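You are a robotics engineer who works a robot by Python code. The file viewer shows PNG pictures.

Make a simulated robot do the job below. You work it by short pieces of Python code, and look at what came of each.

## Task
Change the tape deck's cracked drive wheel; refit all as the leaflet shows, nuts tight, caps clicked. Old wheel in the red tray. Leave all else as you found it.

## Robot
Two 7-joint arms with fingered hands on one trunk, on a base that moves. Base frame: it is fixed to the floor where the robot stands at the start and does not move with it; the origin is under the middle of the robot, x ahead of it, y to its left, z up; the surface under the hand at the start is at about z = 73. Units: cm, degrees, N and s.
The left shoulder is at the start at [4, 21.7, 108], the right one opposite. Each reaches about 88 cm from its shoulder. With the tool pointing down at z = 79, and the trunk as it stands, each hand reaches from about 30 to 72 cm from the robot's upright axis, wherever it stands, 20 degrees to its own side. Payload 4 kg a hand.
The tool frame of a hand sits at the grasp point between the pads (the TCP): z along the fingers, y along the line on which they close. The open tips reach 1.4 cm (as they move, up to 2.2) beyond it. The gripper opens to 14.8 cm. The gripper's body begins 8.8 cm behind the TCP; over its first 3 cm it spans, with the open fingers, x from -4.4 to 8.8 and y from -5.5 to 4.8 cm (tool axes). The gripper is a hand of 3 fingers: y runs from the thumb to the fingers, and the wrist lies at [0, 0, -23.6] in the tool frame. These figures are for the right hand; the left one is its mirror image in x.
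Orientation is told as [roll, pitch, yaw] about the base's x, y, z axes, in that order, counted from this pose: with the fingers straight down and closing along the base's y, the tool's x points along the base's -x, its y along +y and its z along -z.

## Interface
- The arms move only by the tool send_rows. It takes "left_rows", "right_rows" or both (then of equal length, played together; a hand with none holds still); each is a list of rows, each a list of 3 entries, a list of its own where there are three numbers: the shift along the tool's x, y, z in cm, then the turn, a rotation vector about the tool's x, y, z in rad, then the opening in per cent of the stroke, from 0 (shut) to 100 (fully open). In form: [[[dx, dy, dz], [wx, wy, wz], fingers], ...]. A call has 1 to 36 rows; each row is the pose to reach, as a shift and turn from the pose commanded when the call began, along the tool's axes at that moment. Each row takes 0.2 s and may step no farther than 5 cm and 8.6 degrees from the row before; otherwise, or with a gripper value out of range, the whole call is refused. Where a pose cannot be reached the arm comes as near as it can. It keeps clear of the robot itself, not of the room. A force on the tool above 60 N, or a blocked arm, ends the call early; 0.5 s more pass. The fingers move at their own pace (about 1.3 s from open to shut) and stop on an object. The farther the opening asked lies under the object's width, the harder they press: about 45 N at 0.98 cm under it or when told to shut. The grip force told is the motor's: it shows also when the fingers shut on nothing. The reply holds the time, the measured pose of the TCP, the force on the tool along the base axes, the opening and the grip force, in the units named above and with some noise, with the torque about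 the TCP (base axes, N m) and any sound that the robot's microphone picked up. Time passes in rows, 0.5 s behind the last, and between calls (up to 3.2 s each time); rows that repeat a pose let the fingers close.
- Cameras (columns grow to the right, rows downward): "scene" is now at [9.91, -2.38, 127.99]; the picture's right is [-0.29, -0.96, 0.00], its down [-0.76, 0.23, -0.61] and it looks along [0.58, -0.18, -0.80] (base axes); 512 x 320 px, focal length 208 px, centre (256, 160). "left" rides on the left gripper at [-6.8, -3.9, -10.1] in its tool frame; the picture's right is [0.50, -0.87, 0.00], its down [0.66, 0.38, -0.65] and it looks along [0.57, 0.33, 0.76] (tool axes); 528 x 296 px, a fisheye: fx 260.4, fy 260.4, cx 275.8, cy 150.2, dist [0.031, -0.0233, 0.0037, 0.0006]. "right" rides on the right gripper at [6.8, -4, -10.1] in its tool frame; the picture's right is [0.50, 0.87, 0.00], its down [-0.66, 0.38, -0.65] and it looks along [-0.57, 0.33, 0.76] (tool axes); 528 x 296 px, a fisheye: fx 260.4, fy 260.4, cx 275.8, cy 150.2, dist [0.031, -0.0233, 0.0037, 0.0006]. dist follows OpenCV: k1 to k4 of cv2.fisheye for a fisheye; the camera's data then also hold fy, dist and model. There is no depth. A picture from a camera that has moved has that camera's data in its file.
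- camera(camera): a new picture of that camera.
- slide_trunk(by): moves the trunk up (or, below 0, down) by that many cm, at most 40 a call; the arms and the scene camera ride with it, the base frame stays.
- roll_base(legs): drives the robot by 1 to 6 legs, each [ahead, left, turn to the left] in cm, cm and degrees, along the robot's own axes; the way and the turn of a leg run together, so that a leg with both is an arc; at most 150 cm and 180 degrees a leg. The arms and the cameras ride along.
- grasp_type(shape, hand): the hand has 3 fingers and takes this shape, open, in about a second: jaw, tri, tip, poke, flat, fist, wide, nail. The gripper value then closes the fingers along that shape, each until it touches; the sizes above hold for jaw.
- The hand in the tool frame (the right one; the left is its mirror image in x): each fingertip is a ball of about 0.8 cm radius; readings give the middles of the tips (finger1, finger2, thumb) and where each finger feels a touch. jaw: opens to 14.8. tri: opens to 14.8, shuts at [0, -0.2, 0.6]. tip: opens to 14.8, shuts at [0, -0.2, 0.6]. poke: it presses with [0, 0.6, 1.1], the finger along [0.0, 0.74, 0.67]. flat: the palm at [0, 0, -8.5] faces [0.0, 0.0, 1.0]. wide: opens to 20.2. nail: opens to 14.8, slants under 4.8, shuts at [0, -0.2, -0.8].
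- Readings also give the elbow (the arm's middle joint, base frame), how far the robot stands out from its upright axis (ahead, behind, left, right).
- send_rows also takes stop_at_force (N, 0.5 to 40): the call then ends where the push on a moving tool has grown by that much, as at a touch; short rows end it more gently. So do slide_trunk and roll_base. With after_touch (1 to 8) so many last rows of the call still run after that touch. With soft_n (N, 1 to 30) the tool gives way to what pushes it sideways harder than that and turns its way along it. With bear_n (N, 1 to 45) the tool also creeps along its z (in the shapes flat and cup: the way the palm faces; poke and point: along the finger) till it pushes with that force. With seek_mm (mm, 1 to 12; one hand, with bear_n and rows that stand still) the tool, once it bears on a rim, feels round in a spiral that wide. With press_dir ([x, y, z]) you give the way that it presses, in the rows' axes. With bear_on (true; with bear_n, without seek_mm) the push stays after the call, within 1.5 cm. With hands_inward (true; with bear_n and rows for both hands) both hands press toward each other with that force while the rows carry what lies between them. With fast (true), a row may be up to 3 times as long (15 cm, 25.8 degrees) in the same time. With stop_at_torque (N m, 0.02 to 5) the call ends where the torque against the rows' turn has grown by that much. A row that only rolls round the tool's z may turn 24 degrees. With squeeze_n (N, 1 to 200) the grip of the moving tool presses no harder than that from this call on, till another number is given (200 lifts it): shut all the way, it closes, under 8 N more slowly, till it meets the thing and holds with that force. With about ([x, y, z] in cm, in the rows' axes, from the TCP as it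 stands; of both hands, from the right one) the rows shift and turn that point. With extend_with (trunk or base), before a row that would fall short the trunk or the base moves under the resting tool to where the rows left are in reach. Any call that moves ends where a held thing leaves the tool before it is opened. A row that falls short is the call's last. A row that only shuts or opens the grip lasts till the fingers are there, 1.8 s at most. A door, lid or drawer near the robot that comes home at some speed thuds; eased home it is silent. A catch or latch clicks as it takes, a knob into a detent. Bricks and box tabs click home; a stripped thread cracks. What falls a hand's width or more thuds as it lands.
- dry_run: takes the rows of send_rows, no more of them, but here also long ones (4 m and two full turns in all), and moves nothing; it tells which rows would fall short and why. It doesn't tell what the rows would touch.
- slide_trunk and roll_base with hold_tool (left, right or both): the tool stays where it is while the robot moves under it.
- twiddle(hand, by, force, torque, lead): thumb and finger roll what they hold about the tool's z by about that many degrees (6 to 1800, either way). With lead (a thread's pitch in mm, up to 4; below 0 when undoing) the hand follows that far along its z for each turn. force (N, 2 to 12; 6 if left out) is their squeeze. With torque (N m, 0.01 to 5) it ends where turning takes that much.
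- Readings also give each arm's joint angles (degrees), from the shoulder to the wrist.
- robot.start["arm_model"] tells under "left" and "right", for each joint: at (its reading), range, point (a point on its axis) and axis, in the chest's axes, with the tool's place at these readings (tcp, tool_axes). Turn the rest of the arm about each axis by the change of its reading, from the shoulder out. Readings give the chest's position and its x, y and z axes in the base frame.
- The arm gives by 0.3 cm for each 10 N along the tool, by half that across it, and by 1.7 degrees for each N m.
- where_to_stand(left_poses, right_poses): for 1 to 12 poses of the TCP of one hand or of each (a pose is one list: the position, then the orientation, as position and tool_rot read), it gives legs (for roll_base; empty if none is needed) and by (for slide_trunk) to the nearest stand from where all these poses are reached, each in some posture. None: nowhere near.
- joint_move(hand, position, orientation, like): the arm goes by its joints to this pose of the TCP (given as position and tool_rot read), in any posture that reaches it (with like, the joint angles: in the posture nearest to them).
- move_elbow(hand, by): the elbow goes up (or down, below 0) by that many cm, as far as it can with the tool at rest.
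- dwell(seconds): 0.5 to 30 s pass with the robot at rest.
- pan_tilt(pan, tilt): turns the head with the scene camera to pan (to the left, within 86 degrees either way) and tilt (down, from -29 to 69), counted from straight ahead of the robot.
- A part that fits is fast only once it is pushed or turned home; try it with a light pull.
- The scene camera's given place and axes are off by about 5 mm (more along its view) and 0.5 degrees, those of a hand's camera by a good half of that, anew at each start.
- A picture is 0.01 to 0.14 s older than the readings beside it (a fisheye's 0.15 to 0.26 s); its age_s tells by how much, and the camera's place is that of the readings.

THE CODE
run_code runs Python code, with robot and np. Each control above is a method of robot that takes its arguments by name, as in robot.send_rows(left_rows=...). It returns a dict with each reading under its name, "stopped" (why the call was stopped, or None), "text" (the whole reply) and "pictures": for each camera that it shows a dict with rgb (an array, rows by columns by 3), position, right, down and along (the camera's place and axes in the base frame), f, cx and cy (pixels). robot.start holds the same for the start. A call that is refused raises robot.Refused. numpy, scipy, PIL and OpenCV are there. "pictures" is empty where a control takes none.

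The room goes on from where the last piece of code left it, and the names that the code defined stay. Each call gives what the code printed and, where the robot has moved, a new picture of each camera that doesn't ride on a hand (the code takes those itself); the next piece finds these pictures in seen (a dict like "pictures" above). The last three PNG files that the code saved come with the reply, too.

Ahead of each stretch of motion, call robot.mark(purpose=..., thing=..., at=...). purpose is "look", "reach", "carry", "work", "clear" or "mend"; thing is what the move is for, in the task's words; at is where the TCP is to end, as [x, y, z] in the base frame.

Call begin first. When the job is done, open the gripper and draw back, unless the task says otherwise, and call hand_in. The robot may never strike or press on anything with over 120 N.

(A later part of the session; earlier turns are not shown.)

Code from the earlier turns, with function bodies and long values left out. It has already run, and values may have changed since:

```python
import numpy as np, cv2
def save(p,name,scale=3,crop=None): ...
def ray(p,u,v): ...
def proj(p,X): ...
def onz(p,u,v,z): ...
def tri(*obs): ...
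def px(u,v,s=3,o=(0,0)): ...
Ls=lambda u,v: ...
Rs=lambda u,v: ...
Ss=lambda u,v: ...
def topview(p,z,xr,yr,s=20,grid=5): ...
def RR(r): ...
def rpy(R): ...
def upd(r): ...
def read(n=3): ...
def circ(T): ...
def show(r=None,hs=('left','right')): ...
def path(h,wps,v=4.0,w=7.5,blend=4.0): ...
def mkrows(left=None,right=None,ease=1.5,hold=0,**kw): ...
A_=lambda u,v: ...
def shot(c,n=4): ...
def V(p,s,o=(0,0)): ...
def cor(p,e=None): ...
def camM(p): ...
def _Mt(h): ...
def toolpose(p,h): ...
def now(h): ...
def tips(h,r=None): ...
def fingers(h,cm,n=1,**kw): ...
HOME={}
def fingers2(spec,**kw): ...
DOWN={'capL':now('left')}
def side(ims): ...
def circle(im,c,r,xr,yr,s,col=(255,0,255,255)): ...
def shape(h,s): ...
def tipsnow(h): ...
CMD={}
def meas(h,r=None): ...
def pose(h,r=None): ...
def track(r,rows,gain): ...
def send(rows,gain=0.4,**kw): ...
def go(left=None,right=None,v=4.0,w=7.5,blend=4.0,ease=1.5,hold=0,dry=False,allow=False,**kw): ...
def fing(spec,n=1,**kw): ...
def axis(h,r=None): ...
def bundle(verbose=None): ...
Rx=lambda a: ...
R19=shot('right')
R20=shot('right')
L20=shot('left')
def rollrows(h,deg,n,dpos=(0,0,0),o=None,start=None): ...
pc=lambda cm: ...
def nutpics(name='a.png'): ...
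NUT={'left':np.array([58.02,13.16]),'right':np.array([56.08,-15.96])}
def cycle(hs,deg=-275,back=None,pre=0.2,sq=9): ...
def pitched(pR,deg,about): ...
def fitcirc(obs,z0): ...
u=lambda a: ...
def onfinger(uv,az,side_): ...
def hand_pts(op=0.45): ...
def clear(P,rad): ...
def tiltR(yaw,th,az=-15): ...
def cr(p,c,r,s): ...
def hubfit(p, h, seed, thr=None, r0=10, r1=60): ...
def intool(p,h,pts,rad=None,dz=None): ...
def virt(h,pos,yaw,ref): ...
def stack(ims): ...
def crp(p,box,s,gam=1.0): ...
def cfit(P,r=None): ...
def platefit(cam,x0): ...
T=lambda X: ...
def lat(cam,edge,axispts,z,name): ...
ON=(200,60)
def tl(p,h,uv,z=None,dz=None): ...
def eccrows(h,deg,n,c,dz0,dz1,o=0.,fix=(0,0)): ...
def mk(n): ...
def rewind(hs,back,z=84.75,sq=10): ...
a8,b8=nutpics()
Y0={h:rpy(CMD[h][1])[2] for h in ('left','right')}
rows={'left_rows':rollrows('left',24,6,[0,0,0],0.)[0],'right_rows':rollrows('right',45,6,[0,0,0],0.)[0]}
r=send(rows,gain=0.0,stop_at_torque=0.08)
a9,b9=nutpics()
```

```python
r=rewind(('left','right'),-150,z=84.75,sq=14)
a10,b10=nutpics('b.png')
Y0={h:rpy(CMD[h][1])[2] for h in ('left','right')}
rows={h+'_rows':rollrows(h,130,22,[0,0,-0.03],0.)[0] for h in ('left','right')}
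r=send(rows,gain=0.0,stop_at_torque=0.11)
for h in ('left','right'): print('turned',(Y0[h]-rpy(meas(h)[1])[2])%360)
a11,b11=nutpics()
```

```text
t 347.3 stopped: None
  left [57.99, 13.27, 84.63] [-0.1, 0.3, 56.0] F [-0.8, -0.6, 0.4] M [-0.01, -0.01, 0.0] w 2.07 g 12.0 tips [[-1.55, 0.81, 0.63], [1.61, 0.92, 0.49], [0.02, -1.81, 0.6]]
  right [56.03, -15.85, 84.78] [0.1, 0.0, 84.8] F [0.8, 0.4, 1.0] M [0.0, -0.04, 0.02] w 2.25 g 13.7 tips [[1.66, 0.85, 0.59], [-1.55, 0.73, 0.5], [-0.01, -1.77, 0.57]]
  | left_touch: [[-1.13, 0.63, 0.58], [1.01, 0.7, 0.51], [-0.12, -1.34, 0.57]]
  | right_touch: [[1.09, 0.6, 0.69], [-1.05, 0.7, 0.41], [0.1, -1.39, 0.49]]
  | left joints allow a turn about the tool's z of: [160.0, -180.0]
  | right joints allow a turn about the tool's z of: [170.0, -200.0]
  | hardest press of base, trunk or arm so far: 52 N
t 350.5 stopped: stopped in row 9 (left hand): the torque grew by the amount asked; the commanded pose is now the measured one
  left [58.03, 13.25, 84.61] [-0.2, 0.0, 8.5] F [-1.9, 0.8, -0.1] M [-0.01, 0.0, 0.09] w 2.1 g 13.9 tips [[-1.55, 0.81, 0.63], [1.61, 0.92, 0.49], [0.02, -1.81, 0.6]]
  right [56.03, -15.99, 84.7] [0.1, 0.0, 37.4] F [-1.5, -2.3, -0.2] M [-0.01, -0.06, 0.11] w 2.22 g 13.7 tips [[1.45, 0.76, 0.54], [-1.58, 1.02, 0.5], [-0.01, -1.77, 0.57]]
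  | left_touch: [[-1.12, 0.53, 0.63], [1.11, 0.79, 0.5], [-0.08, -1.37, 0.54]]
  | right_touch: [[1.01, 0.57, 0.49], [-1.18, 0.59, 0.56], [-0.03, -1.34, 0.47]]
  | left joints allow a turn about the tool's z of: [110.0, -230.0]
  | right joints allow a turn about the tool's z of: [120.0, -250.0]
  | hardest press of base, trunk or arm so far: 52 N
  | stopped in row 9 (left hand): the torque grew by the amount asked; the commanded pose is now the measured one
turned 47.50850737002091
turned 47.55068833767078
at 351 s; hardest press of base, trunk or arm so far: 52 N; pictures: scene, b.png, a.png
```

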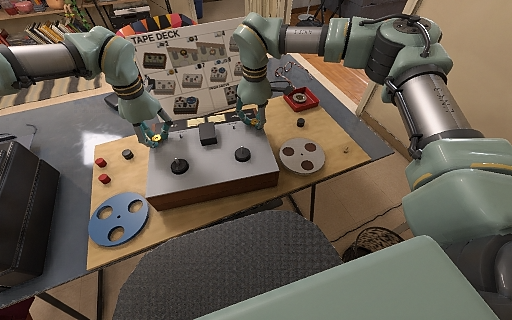

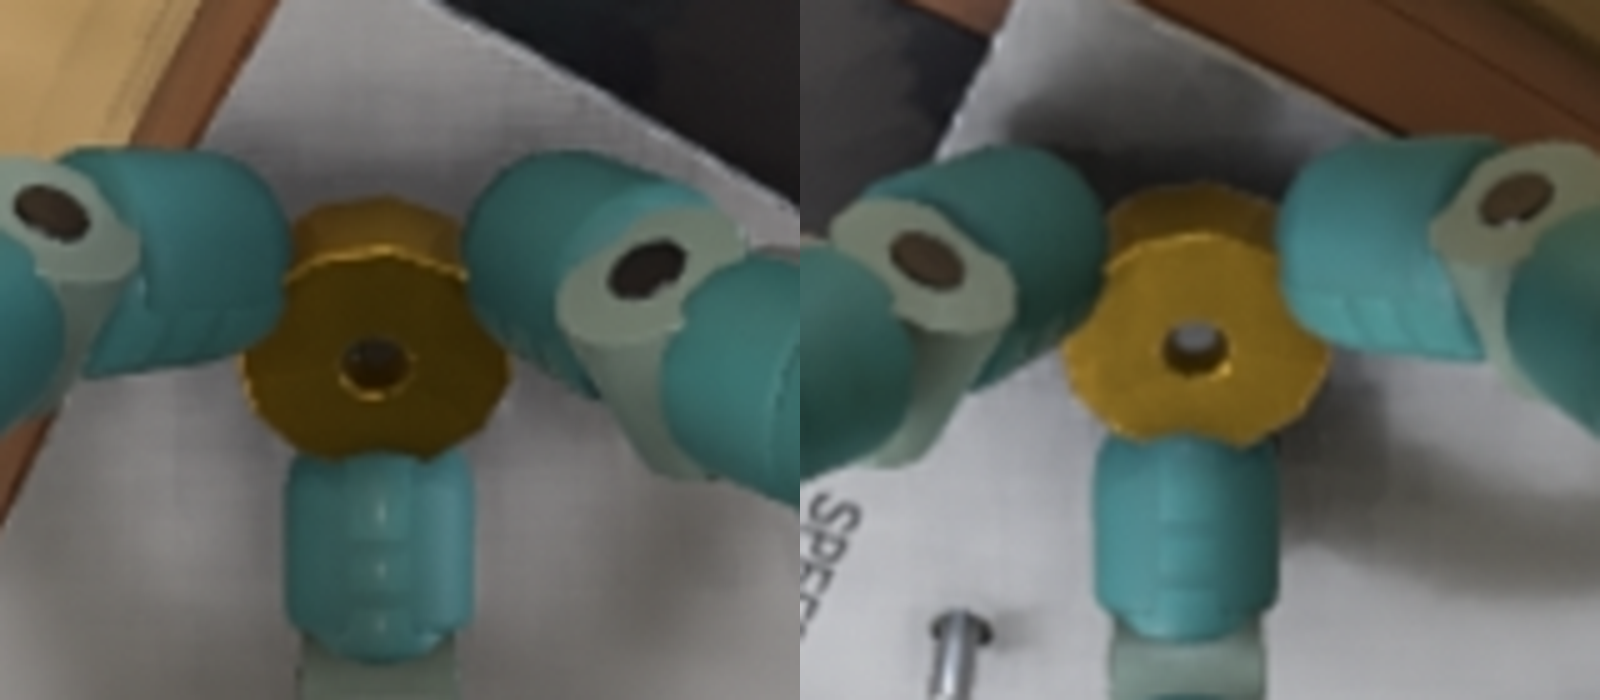

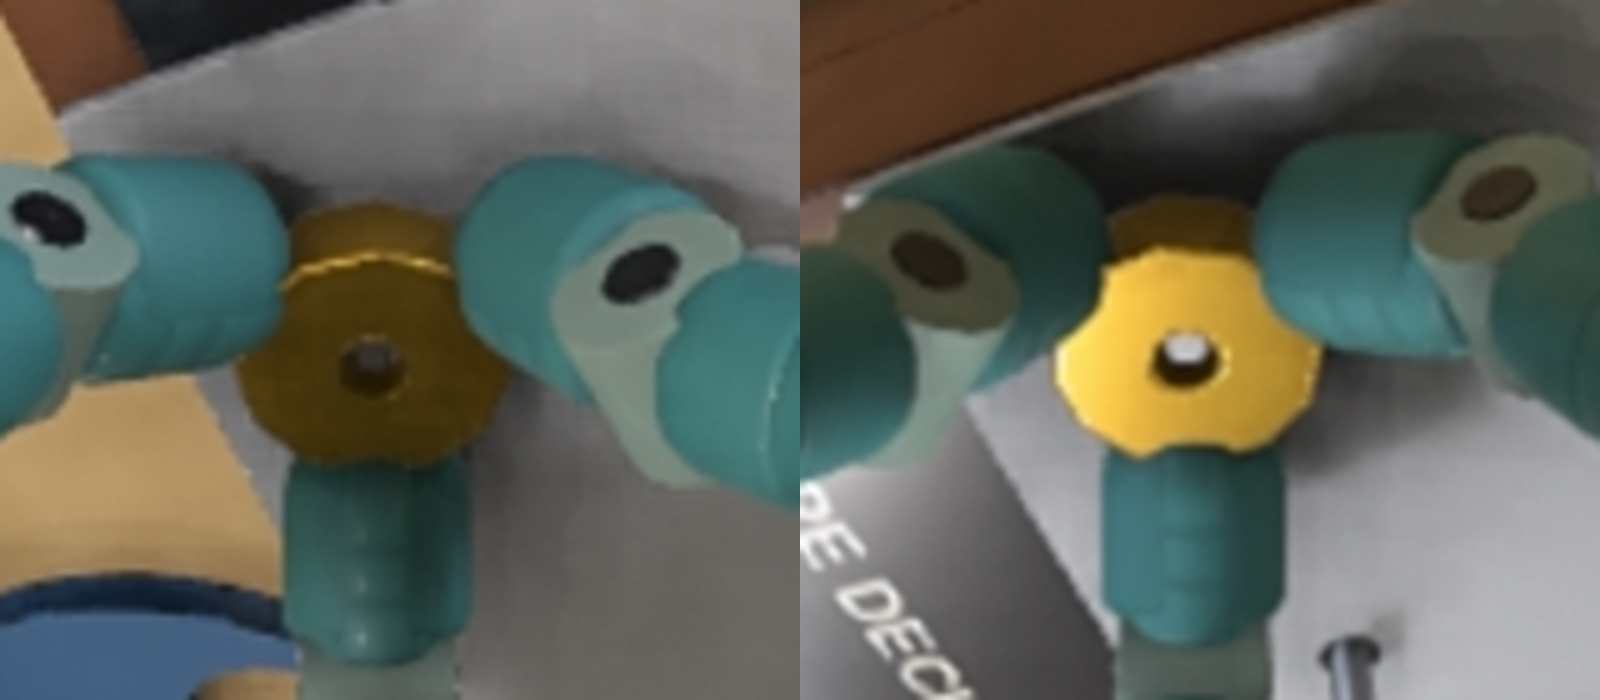

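```python
Y0={h:rpy(CMD[h][1])[2] for h in ('left','right')}
rows={h+'_rows':[[[0,0,0],[0,0,0],0.]]+rollrows(h,45,11,[0,0,-0.01],0.)[0] for h in ('left','right')}
r=send(rows,gain=0.0,stop_at_torque=0.08,squeeze_n=20)
for h in ('left','right'): print('turned',(Y0[h]-rpy(meas(h)[1])[2])%360)
a12,b12=nutpics()
```

```text
t 354.0 stopped: stopped in row 7 (left hand): the torque grew by the amount asked; the commanded pose is now the measured one
  left [58.09, 13.14, 84.61] [0.0, 0.2, -12.8] F [0.1, 1.8, -0.3] M [-0.01, 0.03, 0.12] w 2.1 g 19.9 tips [[-1.4, 0.92, 0.57], [1.2, 1.31, 0.52], [-0.09, -1.77, 0.45]]
  right [56.01, -16.04, 84.67] [0.2, 0.0, 16.3] F [-1.6, -1.6, 1.7] M [-0.01, -0.07, 0.19] w 2.16 g 20.2 tips [[1.41, 0.73, 0.45], [-1.75, 0.97, 0.63], [0.07, -1.71, 0.6]]
  | left_touch: [[-0.91, 0.54, 0.53], [0.9, 0.94, 0.54], [-0.01, -1.34, 0.47]]
  | right_touch: [[1.0, 0.63, 0.58], [-1.32, 0.54, 0.61], [-0.09, -1.15, 0.49]]
  | left joints allow a turn about the tool's z of: [90.0, -250.0]
  | right joints allow a turn about the tool's z of: [100.0, -270.0]
  | hardest press of base, trunk or arm so far: 52 N
  | stopped in row 7 (left hand): the torque grew by the amount asked; the commanded pose is now the measured one
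turned 21.22002211613345
turned 21.076139789134736
at 354 s; hardest press of base, trunk or arm so far: 52 N; pictures: scene, a.png
```

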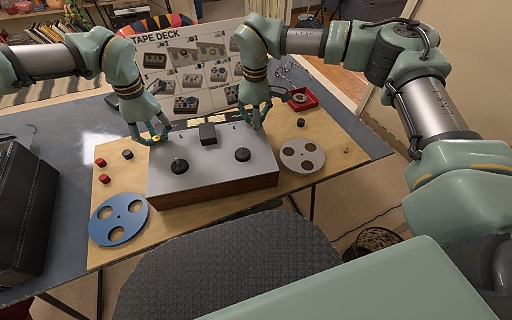

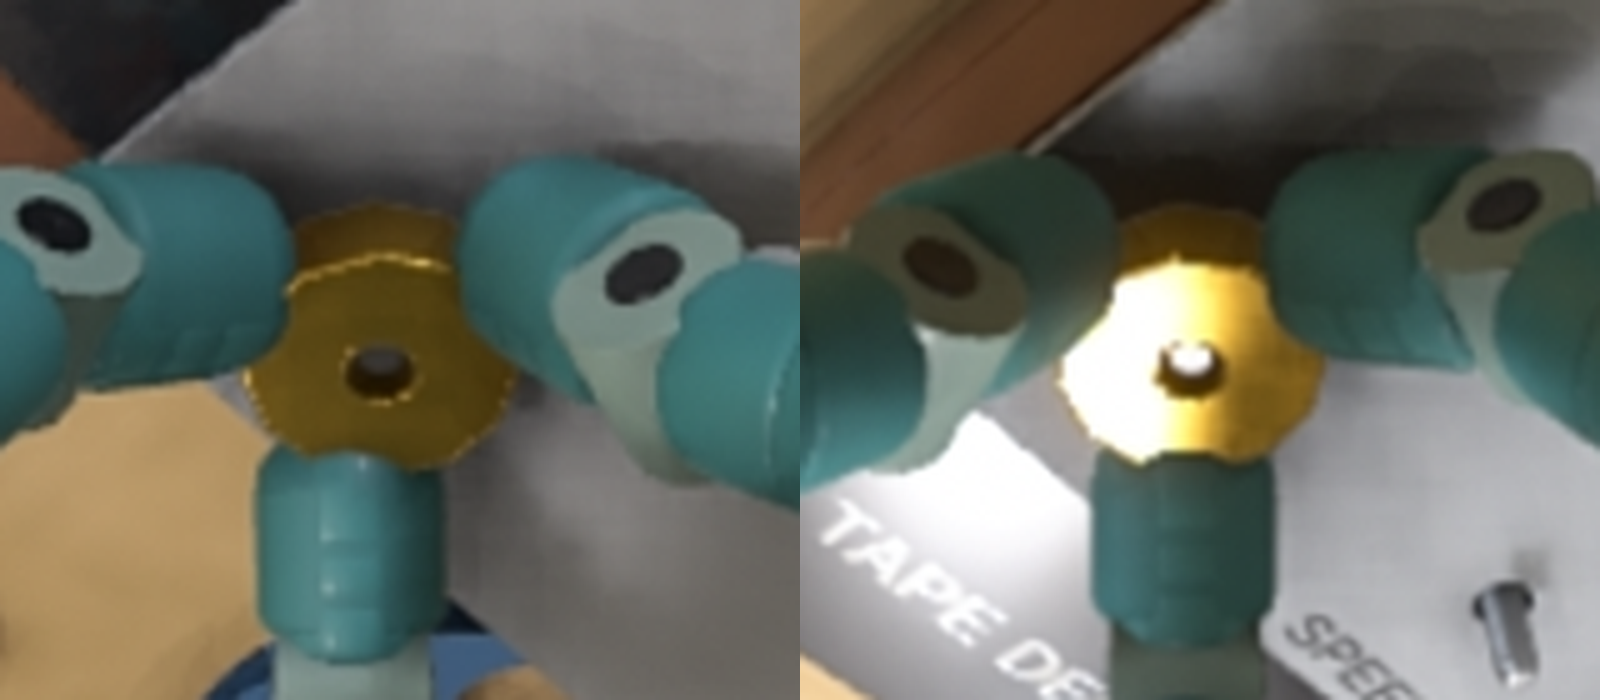

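```python
def tv(p,c,r=1.8,s=110,z=84.47):
    return topview(cor(p),z,(c[0]-r,c[0]+r),(c[1]-r,c[1]+r),s=s,grid=0)
stack([side([tv(p,NUT['left']) for p in (a9,a10,a11,a12)]),side([tv(p,NUT['right']) for p in (b9,b10,b11,b12)])]).save('a.png')
```

```text
at 354 s; hardest press of base, trunk or arm so far: 52 N; pictures: a.png
```

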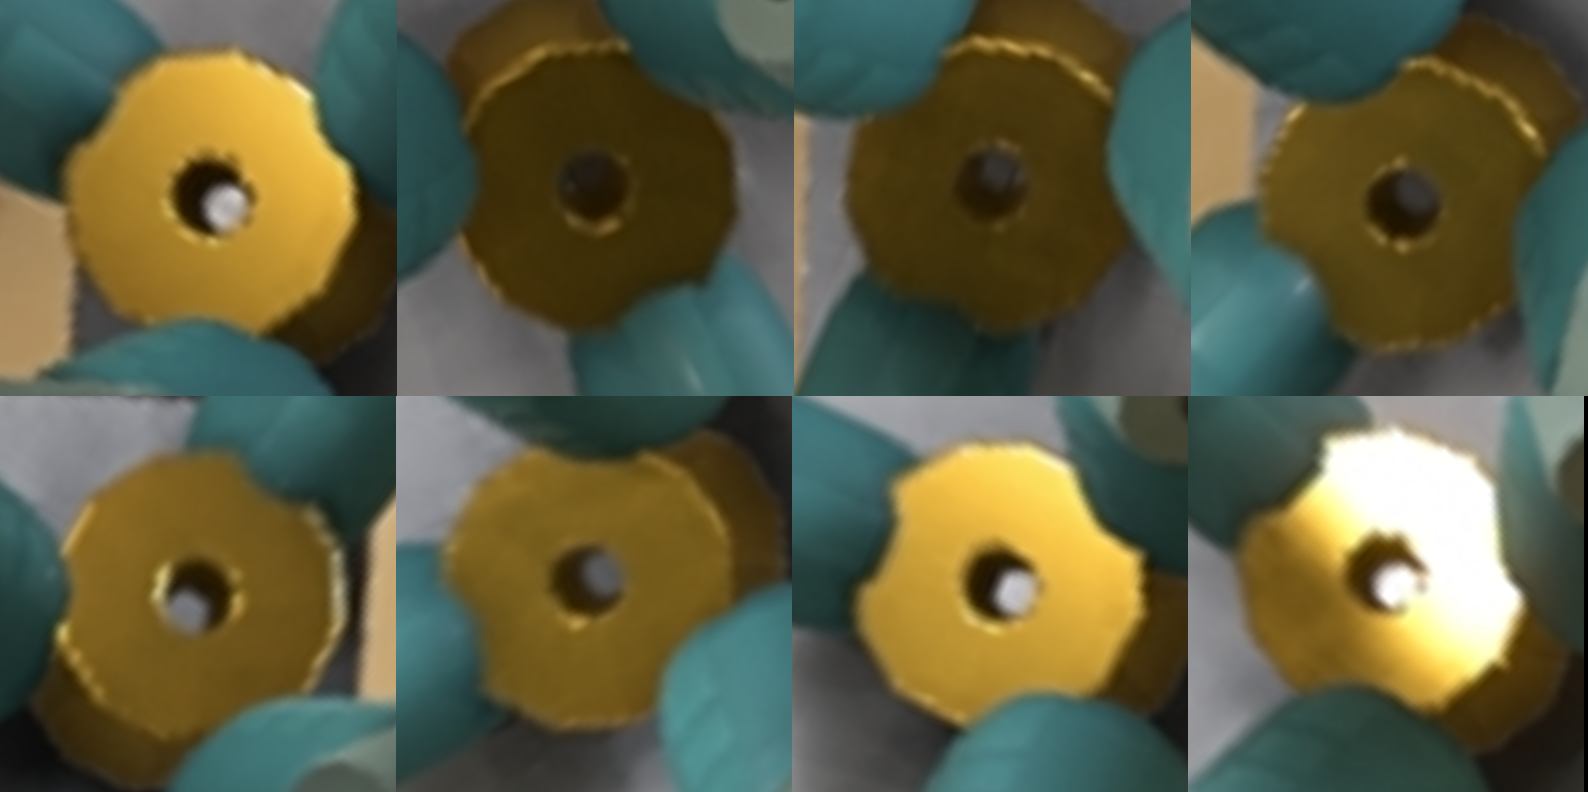

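```python
robot.mark(purpose='clear',thing='nuts',at=[58.0,13.15,88])
r=fing({'left':3.8,'right':3.8},n=1)
assert r['left_width']>3.3 and r['right_width']>3.3
a13,b13=nutpics('b.png')
robot.mark(purpose='reach',thing='knobs',at=[63.13,25.49,76.25])
pl=CMD['left'][0]; pr=CMD['right'][0]
r=go(left=[([pl[0],pl[1],88],-10,3.8,1.5),([62.5,24,88.5],55,4.2),([63.13,25.49,84],65,4.2),([63.13,25.49,79.5],65,4.2,1.8)],
     right=[([pr[0],pr[1],88],16,3.8,1.5),([59.5,-33,88],30,4.2),([59.96,-34.94,84],30,4.2),([59.96,-34.94,79.5],30,4.2,1.8)],v=3.0,blend=2.5)
a14,b14=nutpics()
```

```text
t 355.2 stopped: None
  left [58.06, 13.09, 84.6] [-0.1, 0.2, -12.8] F [-0.3, -0.6, -0.1] M [-0.01, -0.02, 0.01] w 3.72 g 0.1 tips [[-2.27, 1.42, 0.57], [2.06, 1.41, 0.57], [-0.02, -2.71, 0.59]]
  right [55.94, -16.06, 84.61] [0.1, 0.0, 16.0] F [-0.9, -0.2, -0.2] M [0.02, 0.0, -0.02] w 3.85 g 0.0 tips [[2.28, 1.45, 0.5], [-2.32, 1.24, 0.62], [0.05, -2.7, 0.58]]
  | left_mean force: [-0.07, 0.8, 0.34]
  | right_mean force: [-0.65, -0.76, 1.02]
  | left joints allow a turn about the tool's z of: [90.0, -250.0]
  | right joints allow a turn about the tool's z of: [100.0, -270.0]
  | hardest press of base, trunk or arm so far: 52 N
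t 359.7 stopped: None
  left [63.05, 25.61, 79.55] [-0.2, -0.1, 65.0] F [0.3, -0.7, 0.9] M [0.02, 0.02, 0.03] w 4.07 g 0.0 tips [[-2.5, 1.43, 0.6], [2.48, 1.51, 0.62], [-0.02, -2.75, 0.58]]
  right [59.87, -35.0, 79.37] [0.0, 0.3, 29.9] F [-0.2, 0.0, 0.1] M [-0.03, -0.02, 0.07] w 4.2 g 0.0 tips [[2.58, 1.48, 0.58], [-2.51, 1.43, 0.62], [-0.02, -2.74, 0.63]]
  | left joints allow a turn about the tool's z of: [150.0, -200.0]
  | right joints allow a turn about the tool's z of: [120.0, -230.0]
  | hardest press of base, trunk or arm so far: 52 N
at 360 s; hardest press of base, trunk or arm so far: 52 N; pictures: scene, b.png, a.png
```

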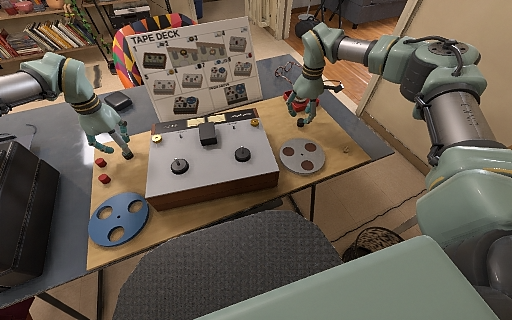

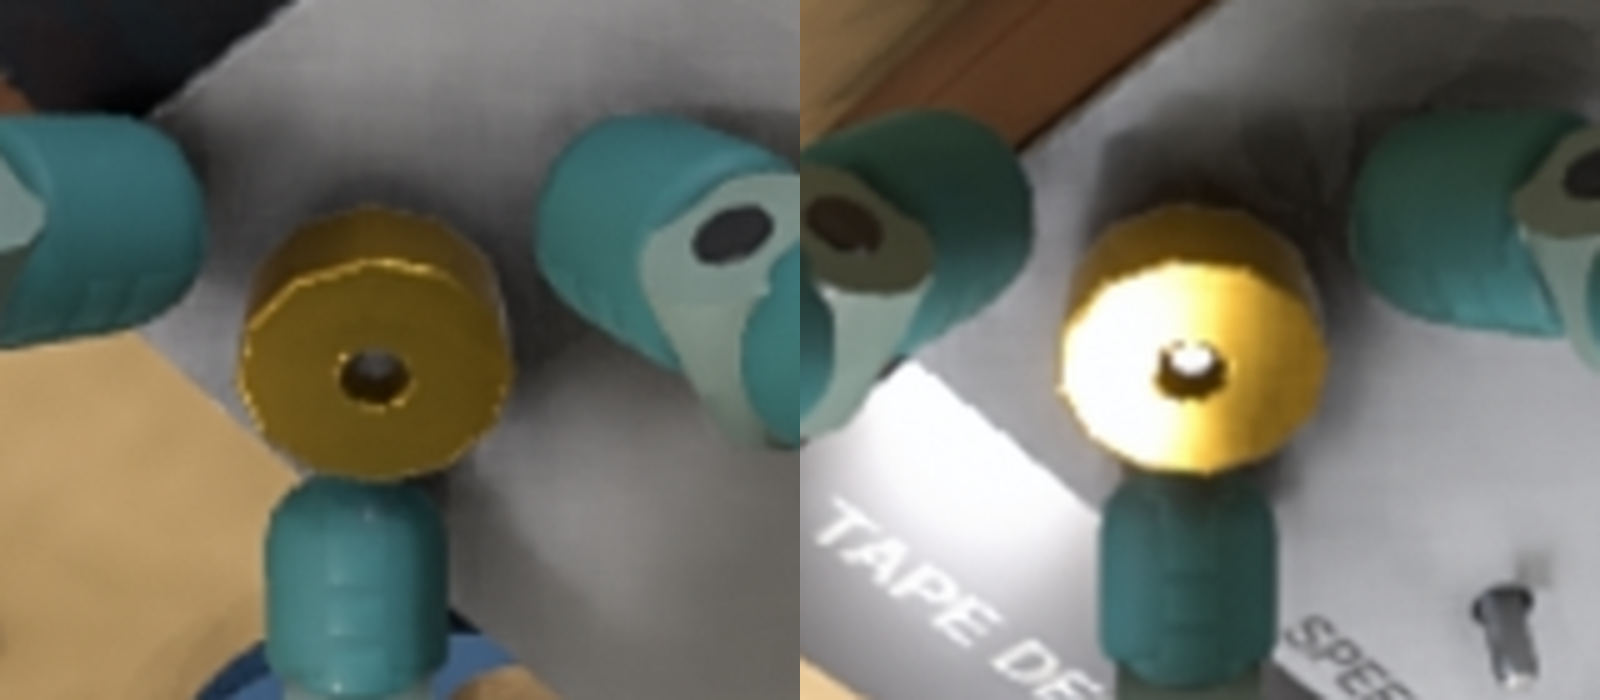

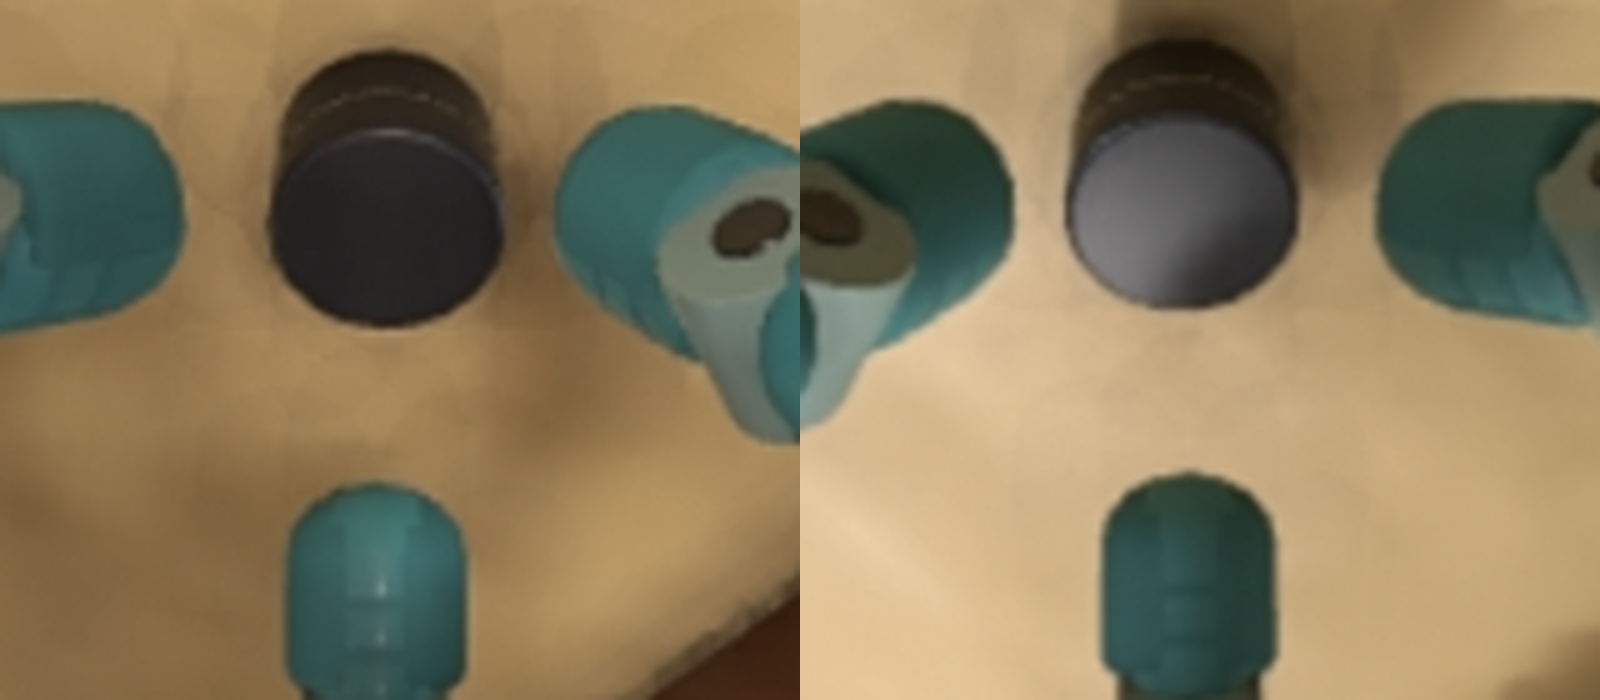

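```python
def ctr(p,pts,z,o=ON,s=5):
    P=np.array([onz(cor(p),*px(u_,v_,s,o),z) for u_,v_ in pts]); return cfit(P)[0]
kl=ctr(a14,[(270,225),(387,130),(504,225),(387,327),(305,297),(470,297)],76.35); kr=ctr(b14,[(266,208),(382,115),(498,208),(382,309),(300,280),(465,280)],76.25)
print(kl.round(2),kr.round(2))
tl_=np.r_[0.5*(kl[:2]+[63.13,25.49]),76.25]; tr_=np.r_[0.5*(kr[:2]+[59.96,-34.94]),76.2]
r=go(left=[(tl_+[0,0,1.8],65,4.0),(tl_,65,3.8)],right=[(tr_+[0,0,1.8],30,4.0),(tr_,30,3.8)],v=0.9,hold=0,stop_at_force=3)
r=fing({'left':0,'right':0},n=1,squeeze_n=8)
axis('left');axis('right'); a15,b15=nutpics()
```

```text
[63.02 25.45  1.34] [ 60.09 -34.79   1.35]
t 361.7 stopped: None
  left [63.09, 25.52, 76.22] [-0.1, -0.1, 65.0] F [0.2, 0.2, 0.7] M [-0.01, -0.02, 0.01] w 3.76 g 0.0 tips [[-2.42, 1.32, 0.6], [2.24, 1.32, 0.62], [0.02, -2.7, 0.62]]
  right [59.89, -34.7, 76.17] [0.0, 0.3, 29.9] F [-0.3, 0.2, 0.3] M [-0.01, -0.03, 0.01] w 3.79 g 0.1 tips [[2.5, 1.42, 0.63], [-2.34, 1.47, 0.63], [-0.02, -2.74, 0.63]]
  | left joints allow a turn about the tool's z of: [150.0, -190.0]
  | right joints allow a turn about the tool's z of: [120.0, -230.0]
  | hardest press of base, trunk or arm so far: 52 N
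t 363.0 stopped: None
  left [63.09, 25.52, 76.19] [-0.1, -0.1, 65.0] F [-0.6, 0.8, -0.4] M [0.03, -0.01, -0.02] w 2.41 g 5.4 tips [[-1.63, 0.97, 0.56], [1.73, 1.14, 0.61], [-0.01, -1.88, 0.62]]
  right [59.88, -34.74, 76.14] [0.0, 0.3, 29.9] F [-0.4, -0.2, 0.1] M [0.0, -0.03, -0.02] w 2.31 g 6.0 tips [[1.69, 0.84, 0.61], [-1.66, 1.1, 0.6], [-0.04, -2.07, 0.55]]
  | left_mean force: [-0.21, 0.11, 0.09]
  | left_touch: [[-1.09, 0.73, 0.6], [1.31, 0.75, 0.6], [0.16, -1.3, 0.58]]
  | right_mean force: [-0.01, 0.03, 0.37]
  | right_touch: [[1.22, 0.65, 0.56], [-1.23, 0.74, 0.61], [-0.08, -1.5, 0.59]]
  | left joints allow a turn about the tool's z of: [150.0, -190.0]
  | right joints allow a turn about the tool's z of: [120.0, -230.0]
  | hardest press of base, trunk or arm so far: 52 N
left TCP [63.02 25.51 76.18] [-0.1 -0.1 65.1] centre in tool [0.1  0.07] dia 2.3 axis [62.92 25.45 75.58]
right TCP [ 59.91 -34.84  76.09] [-0.   0.3 29.9] centre in tool [-0.07 -0.08] dia 2.37 axis [ 60.01 -34.88  75.5 ]
at 363 s; hardest press of base, trunk or arm so far: 52 N; pictures: scene, a.png
```

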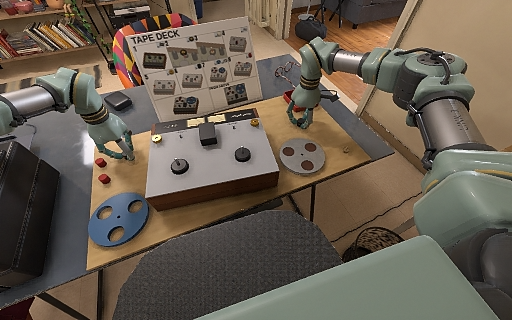

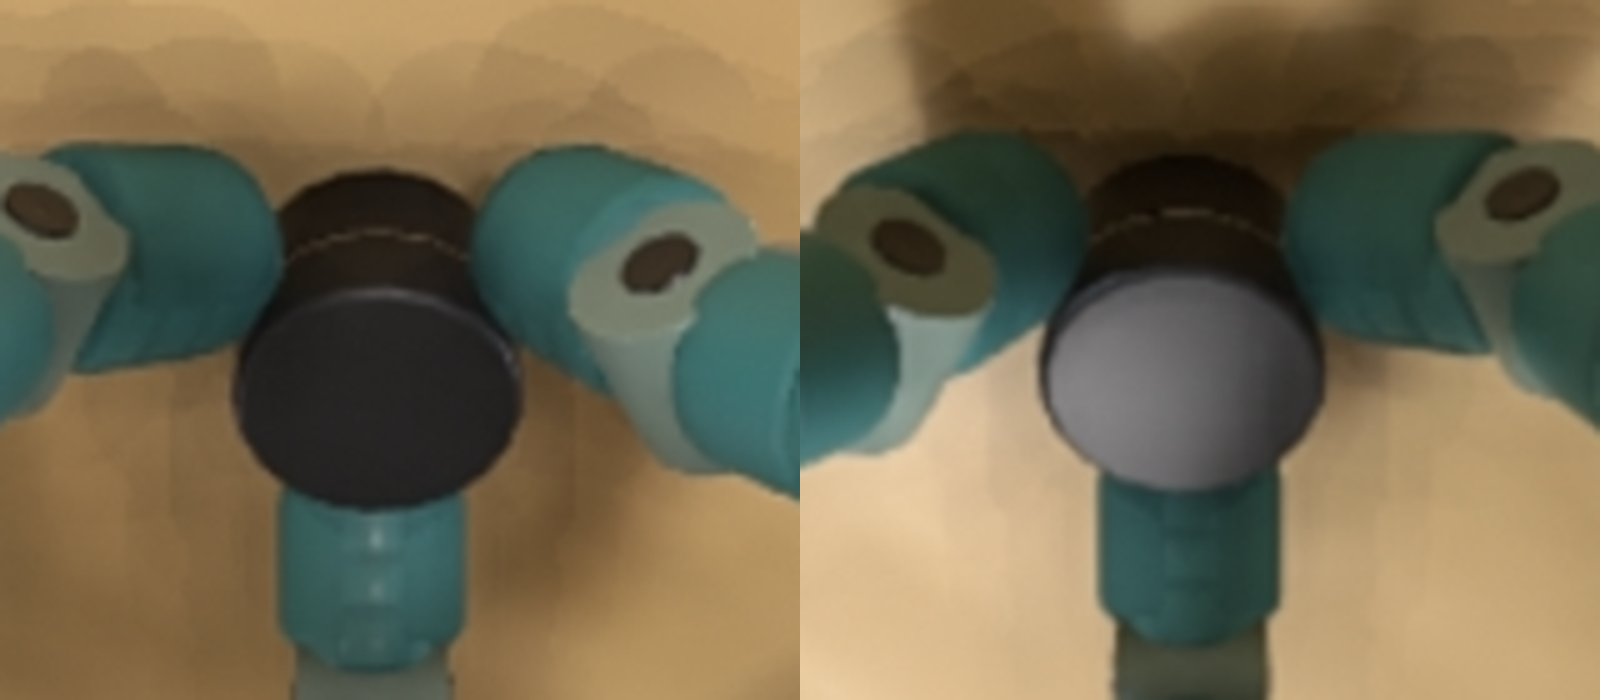

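```python
robot.mark(purpose='carry',thing='knobs',at=[57.62,6.59,85.1])
pl=CMD['left'][0]; pr=CMD['right'][0]
r=go(left=[([pl[0],pl[1],80],65,0,1.5),([62.5,24,90],65,0),([57.66,6.62,90.5],65,0),([57.66,6.62,89],65,0,0.8)],
     right=[([pr[0],pr[1],80],30,0,1.5),([59.7,-32,90],30,0),([56.40,-9.38,90.5],30,0),([56.40,-9.38,89],30,0,0.8)],v=3.2,blend=3,hold=2)
axis('left');axis('right'); a16,b16=nutpics()
```

```text
t 366.9 stopped: None
  left [57.7, 6.57, 89.0] [-0.2, -0.1, 65.0] F [-0.6, -0.7, 0.2] M [-0.04, 0.02, 0.0] w 2.37 g 5.5 tips [[-1.58, 0.85, 0.57], [1.62, 0.95, 0.49], [-0.01, -1.88, 0.62]]
  right [56.39, -9.34, 89.1] [0.1, -0.3, 30.0] F [-0.6, 0.3, -0.2] M [-0.01, 0.03, 0.04] w 2.32 g 7.9 tips [[1.69, 0.84, 0.61], [-1.66, 0.99, 0.61], [-0.04, -2.07, 0.55]]
  | left_mean force: [0.18, 0.01, -0.09]
  | left_touch: [[-1.1, 0.65, 0.57], [1.27, 0.66, 0.58], [0.13, -1.46, 0.57]]
  | right_mean force: [0.27, 0.2, -0.33]
  | right_touch: [[1.01, 0.63, 0.56], [-1.2, 0.67, 0.55], [-0.05, -1.49, 0.63]]
  | left joints allow a turn about the tool's z of: [170.0, -170.0]
  | right joints allow a turn about the tool's z of: [110.0, -260.0]
  | hardest press of base, trunk or arm so far: 52 N
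left TCP [57.69  6.61 88.99] [-0.2 -0.1 65.1] centre in tool [ 0.05 -0.03] dia 2.1 axis [57.69  6.56 88.43]
right TCP [56.37 -9.34 89.09] [ 0.1 -0.3 29.9] centre in tool [-0.03 -0.11] dia 2.33 axis [56.45 -9.42 88.5 ]
at 367 s; hardest press of base, trunk or arm so far: 52 N; pictures: scene, a.png
```

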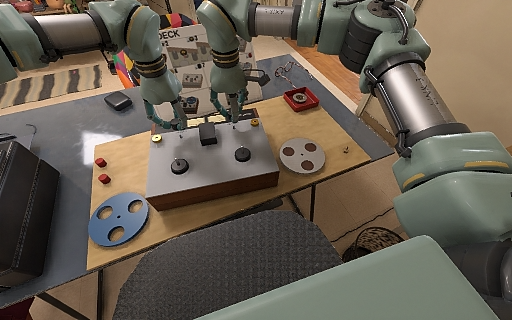

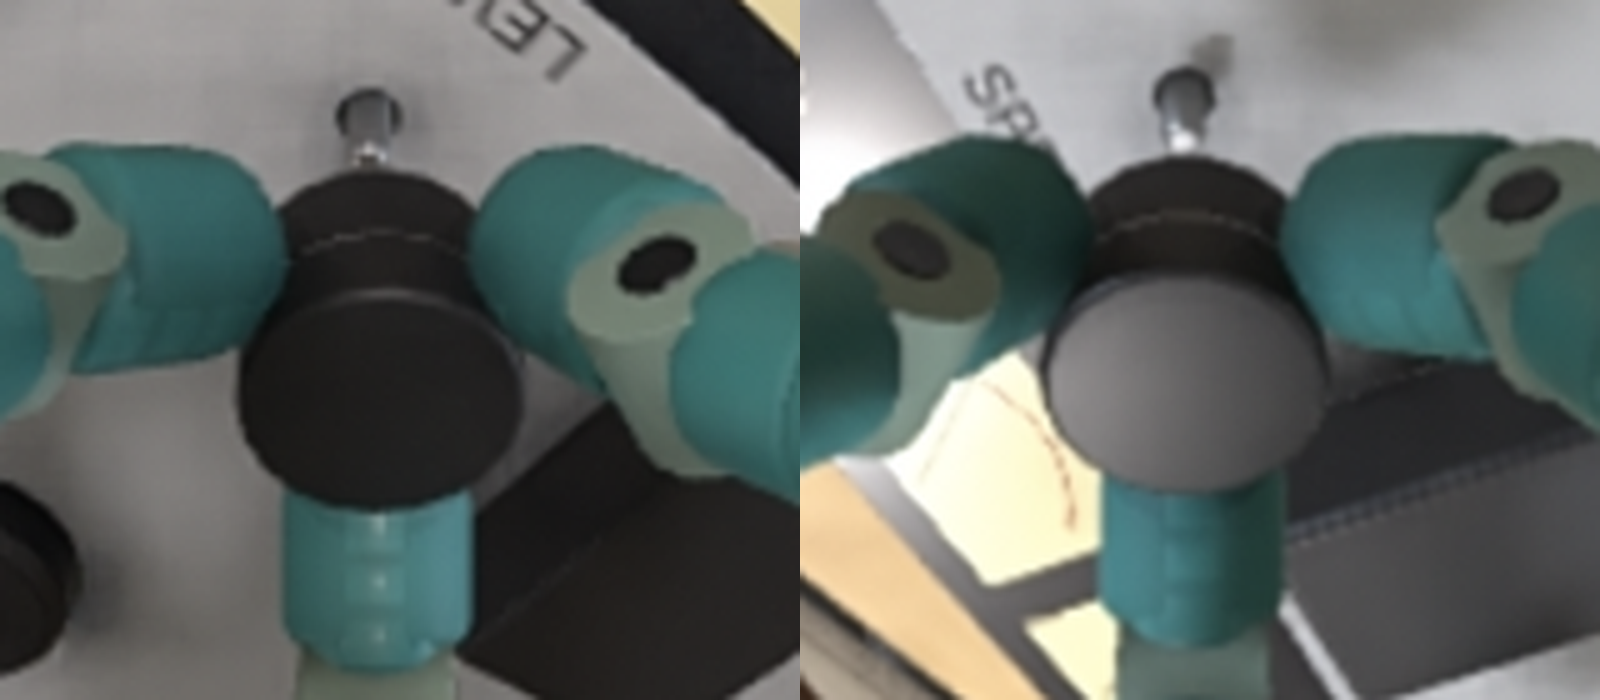

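```python
print('shaft L',tl(a16,'left',px(369,116,5,ON),z=83.0),tl(a16,'left',px(369,160,5,ON),z=84.5)); print('shaft R',tl(b16,'right',px(384,97,5,ON),z=83.0),tl(b16,'right',px(383,143,5,ON),z=84.5))
eL_=[px(u_,v_,5,ON) for u_,v_ in [(237,395),(380,288),(525,395),(380,513),(280,478),(483,478),(290,313),(470,313)]]
eR_=[px(u_,v_,5,ON) for u_,v_ in [(241,375),(385,268),(529,375),(385,493),(283,458),(488,458),(295,292),(475,292)]]
for rad in (1.3,1.35,1.38):
    print(rad,intool(a16,'left',eL_,rad=rad),intool(b16,'right',eR_,rad=rad))
bl=[px(u_,v_,5,ON) for u_,v_ in [(290,205),(330,180),(377,170),(425,180),(465,205)]]; br=[px(u_,v_,5,ON) for u_,v_ in [(295,192),(335,167),(385,156),(435,167),(478,195)]]
print(intool(a16,'left',bl,dz=1.95),intool(b16,'right',br,dz=2.0))
```

```text
shaft L (array([0.1 , 0.16, 5.99]), array([57.5 ,  6.64, 83.  ])) (array([-0.01,  0.09,  4.49]), array([57.61,  6.7 , 84.5 ]))
shaft R (array([-0.13, -0.07,  6.08]), array([56.54, -9.32, 83.  ])) (array([-0.08, -0.12,  4.58]), array([56.51, -9.4 , 84.5 ]))
1.3 (array([-0.136, -0.17 , -0.704]), np.float64(0.007)) (array([ 0.19 , -0.286, -0.809]), np.float64(0.006))
1.35 (array([ 0.11 , -0.027, -0.351]), np.float64(0.007)) (array([-0.051, -0.143, -0.452]), np.float64(0.007))
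1.38 (array([ 0.258,  0.059, -0.14 ]), np.float64(0.007)) (array([-0.196, -0.057, -0.237]), np.float64(0.007))
(array([ 0.058, -0.012,  1.23 ]), np.float64(0.005)) (array([-0.183, -0.055,  1.297]), np.float64(0.006))
at 367 s; hardest press of base, trunk or arm so far: 52 N; pictures: none, as the robot has not moved
```

```python
ql=CMD['left'][0][:2]+[-0.1,0.05]; qr=CMD['right'][0][:2]
robot.mark(purpose='work',thing='knobs',at=[57.62,6.59,85.05])
r=go(left=[(np.r_[ql,87.2],65,0,0.45),(np.r_[ql,84.9],65,0)],right=[(np.r_[qr,87.2],30,0,0.45),(np.r_[qr,84.9],30,0)],v=0.2,ease=0,blend=0.2,stop_at_force=3.5)
axis('left');axis('right'); a17,b17=nutpics()
```

```text
t 370.6 stopped: None
  left [57.55, 6.76, 84.97] [-0.2, -0.1, 65.0] F [-0.1, -1.5, 0.6] M [-0.03, 0.01, -0.01] w 2.58 g 5.7 tips [[-1.64, 0.91, 0.48], [1.88, 0.96, 0.47], [0.03, -2.05, 0.43]]
  right [56.39, -9.4, 85.02] [0.0, -0.4, 29.9] F [0.0, 1.3, 1.3] M [0.03, 0.0, 0.0] w 2.31 g 8.0 tips [[1.56, 0.98, 0.51], [-1.72, 0.98, 0.64], [-0.02, -1.94, 0.6]]
  | left_touch: [[-1.08, 0.56, 0.62], [1.35, 0.72, 0.5], [0.08, -1.41, 0.63]]
  | right_touch: [[1.16, 0.8, 0.58], [-1.15, 0.81, 0.7], [-0.08, -1.43, 0.62]]
  | left joints allow a turn about the tool's z of: [170.0, -170.0]
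  | right joints allow a turn about the tool's z of: [110.0, -260.0]
  | hardest press of base, trunk or arm so far: 52 N
left TCP [57.6   6.78 84.95] [-0.2 -0.  65. ] centre in tool [ 0.13 -0.04] dia 2.42 axis [57.58  6.64 84.49]
right TCP [56.36 -9.45 85.03] [-0.  -0.4 29.9] centre in tool [-0.08 -0.02] dia 2.24 axis [56.44 -9.42 84.44]
at 371 s; hardest press of base, trunk or arm so far: 52 N; pictures: scene, a.png
```

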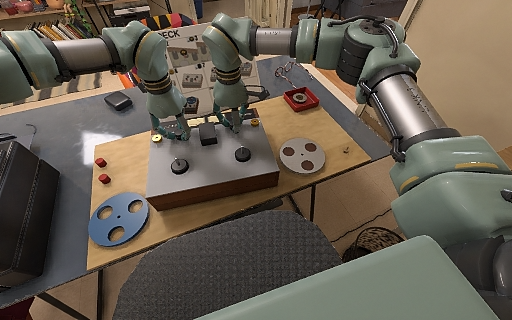

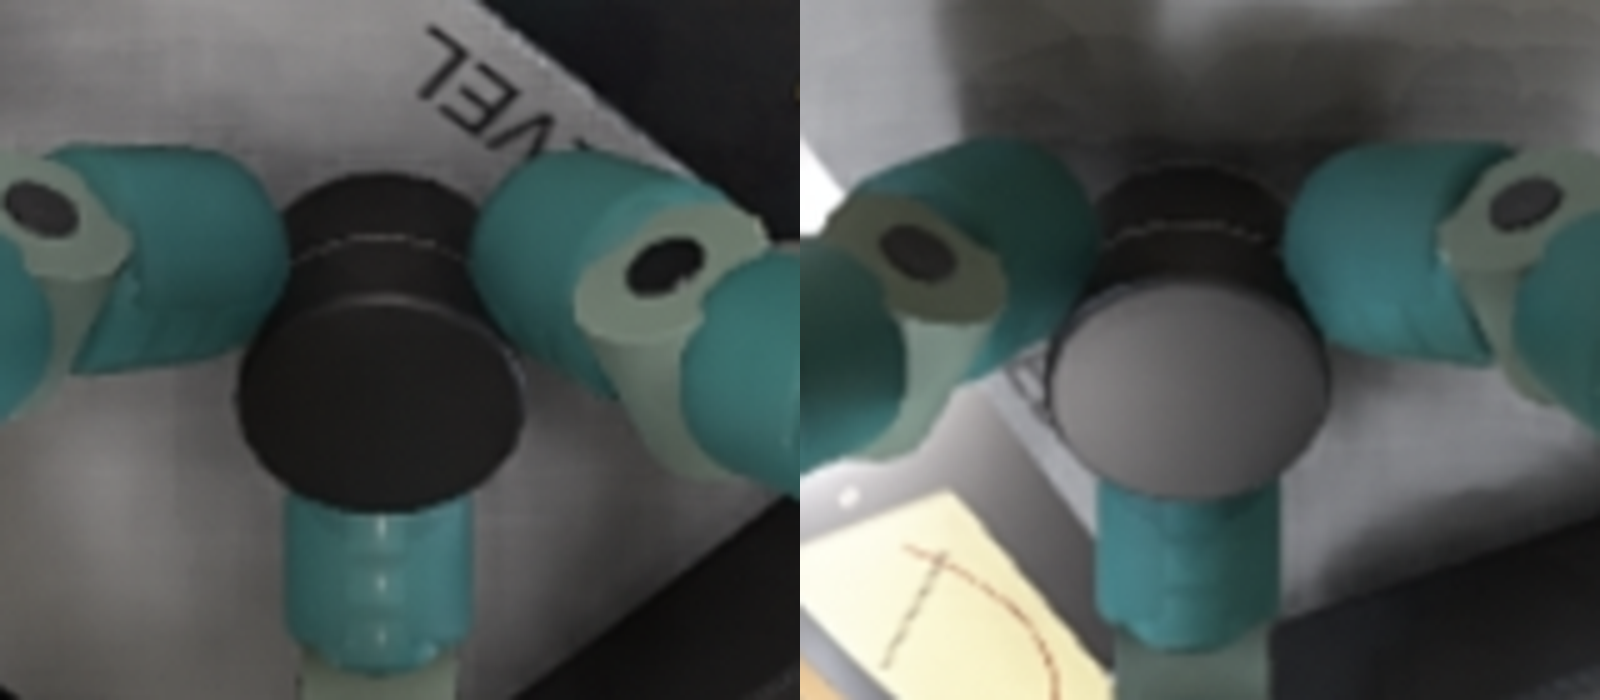

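```python
rows=[[[0,0,0],[0,0,0],0]]+[[[0,0,0.08*i],[0,0,0],0] for i in range(1,6)]+[[[0,0,0.4],[0,0,0],0]]*2
r=send({'left_rows':rows,'right_rows':rows},gain=0,squeeze_n=16)
axis('left');axis('right'); a18,b18=nutpics()
```

```text
t 372.3 stopped: None
  left [57.58, 6.83, 84.82] [-0.1, 0.1, 65.3] F [1.5, -0.3, 8.3] M [-0.06, 0.01, 0.04] w 2.43 g 16.4 tips [[-1.51, 0.87, 0.49], [1.68, 0.98, 0.55], [-0.05, -1.89, 0.43]]
  right [56.36, -9.38, 84.91] [-0.1, -0.4, 30.0] F [2.2, 1.2, 4.9] M [0.04, -0.02, 0.05] w 2.46 g 15.8 tips [[1.59, 0.83, 0.45], [-1.72, 0.98, 0.64], [0.0, -1.93, 0.46]]
  | left_mean force: [0.99, -0.45, 6.8]
  | left_touch: [[-1.15, 0.53, 0.54], [1.37, 0.68, 0.67], [0.07, -1.43, 0.57]]
  | right_mean force: [1.38, 0.11, 4.45]
  | right_touch: [[1.03, 0.67, 0.48], [-1.3, 0.74, 0.56], [-0.08, -1.45, 0.5]]
  | left joints allow a turn about the tool's z of: [170.0, -170.0]
  | right joints allow a turn about the tool's z of: [110.0, -260.0]
  | heard: snap, snap
  | hardest press of base, trunk or arm so far: 52 N
left TCP [57.62  6.8  84.83] [-0.1  0.1 65.3] centre in tool [ 0.12 -0.03] dia 2.13 axis [57.6   6.67 84.34]
right TCP [56.4  -9.37 84.84] [-0.1 -0.5 30. ] centre in tool [-0.11 -0.03] dia 2.21 axis [56.52 -9.34 84.32]
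at 372 s; hardest press of base, trunk or arm so far: 52 N; pictures: scene, a.png
```

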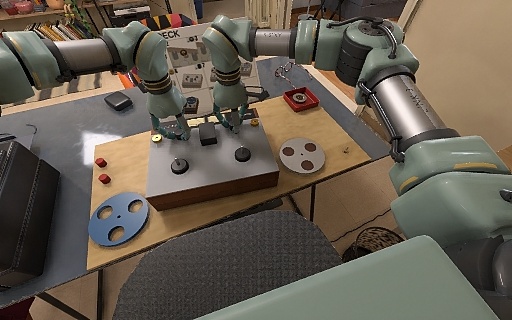

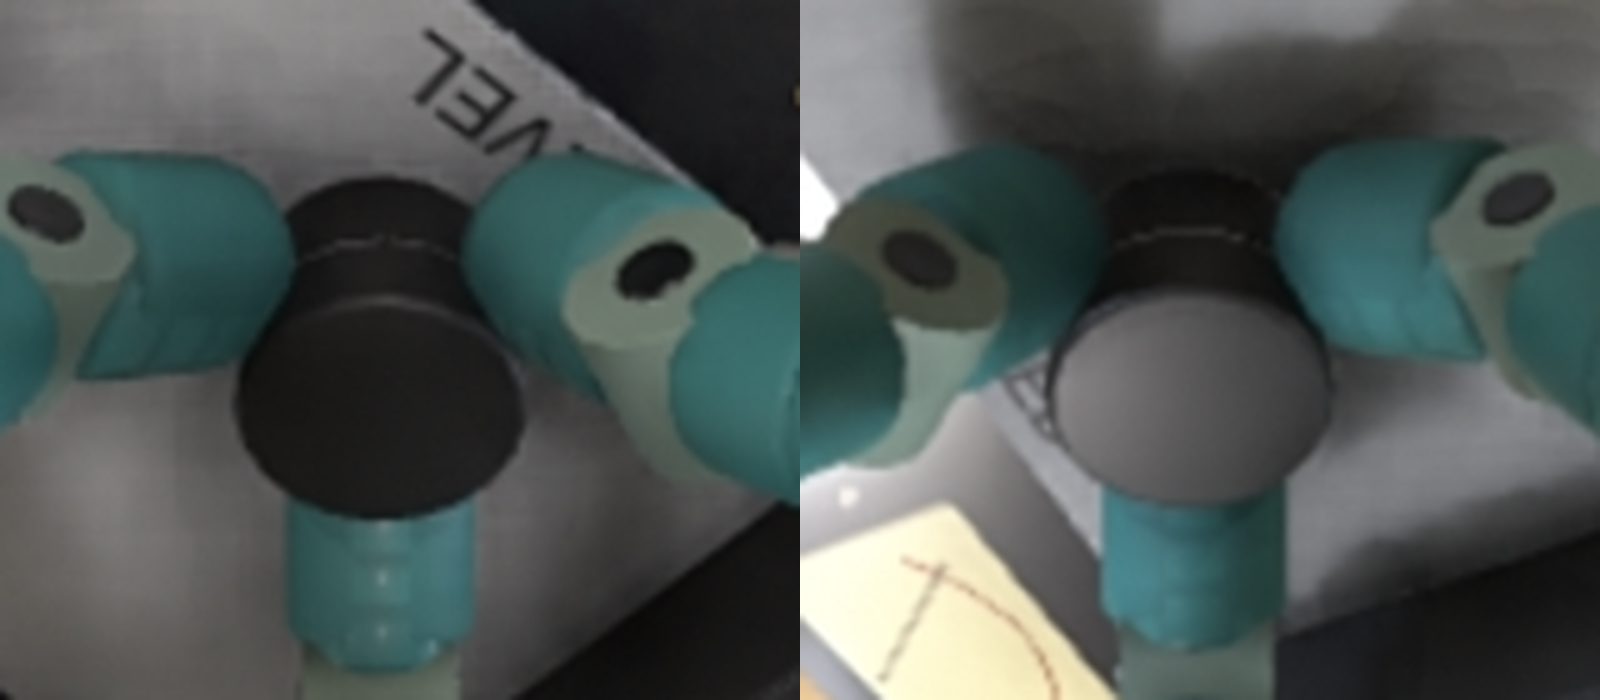

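```python
robot.mark(purpose='clear',thing='knobs',at=[57.6,6.6,88.5])
r=fing({'left':3.8,'right':3.8},n=1)
assert r['left_width']>3.3 and r['right_width']>3.3
a19,b19=nutpics('b.png')
print(DOWN['reelR'][0],rpy(DOWN['reelR'][1]),DOWN['reelL'][0],rpy(DOWN['reelL'][1]),HOME['reelR'][0],HOME['reelL'][0])
robot.mark(purpose='reach',thing='reels',at=[41.0,26.49,75.7])
pl=CMD['left'][0]; pr=CMD['right'][0]
r=go(left=[([pl[0],pl[1],89.5],65,3.8,1.8),([50,19,90.5],65,8),([41.0,26.49,87],65,14)],
     right=[([pr[0],pr[1],89.5],30,3.8,1.8),([52,-21,90.5],10,8),([46.0,-28.7,87],-10,14)],v=3.2,blend=3)
```

```text
t 374.4 stopped: None
  left [57.62, 6.82, 84.82] [0.0, 0.1, 65.2] F [-0.1, -0.7, -0.3] M [0.01, 0.03, 0.01] w 3.91 g 0.1 tips [[-2.32, 1.31, 0.6], [2.36, 1.35, 0.54], [0.07, -2.56, 0.47]]
  right [56.37, -9.36, 84.86] [0.0, -0.2, 29.9] F [0.6, -0.2, -0.7] M [0.0, 0.01, -0.01] w 3.82 g 0.1 tips [[2.23, 1.36, 0.62], [-2.31, 1.31, 0.6], [0.04, -2.68, 0.62]]
  | left_mean force: [-0.51, -0.14, 0.57]
  | right_mean force: [0.28, -0.09, 1.0]
  | left joints allow a turn about the tool's z of: [170.0, -170.0]
  | right joints allow a turn about the tool's z of: [110.0, -260.0]
  | hardest press of base, trunk or arm so far: 52 N
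[ 46.00867862 -28.63323534  75.67744231] [  0.27093411  -0.0977603  -10.02523446] [40.99621022 26.49313661 75.65814662] [ 0.06547945  0.15999204 64.99345662] [45.46577976 -9.05944814 85.45676382] [46.42493245  7.83378941 85.48066849]
t 377.5 stopped: None
  left [41.09, 26.37, 86.65] [0.1, 0.1, 64.8] F [0.6, -0.3, -0.3] M [0.01, -0.03, -0.01] w 13.75 g 0.0 tips [[-6.63, 3.88, 0.57], [6.66, 3.88, 0.63], [0.03, -7.79, 0.62]]
  right [46.16, -28.72, 87.1] [0.0, 0.0, -9.6] F [-0.6, 0.0, 0.9] M [0.0, 0.0, -0.04] w 13.74 g 0.0 tips [[6.73, 3.94, 0.56], [-6.84, 3.9, 0.52], [-0.02, -7.86, 0.58]]
  | left joints allow a turn about the tool's z of: [180.0, -200.0]
  | right joints allow a turn about the tool's z of: [80.0, -300.0]
  | hardest press of base, trunk or arm so far: 52 N
at 378 s; hardest press of base, trunk or arm so far: 52 N; pictures: scene, b.png
```

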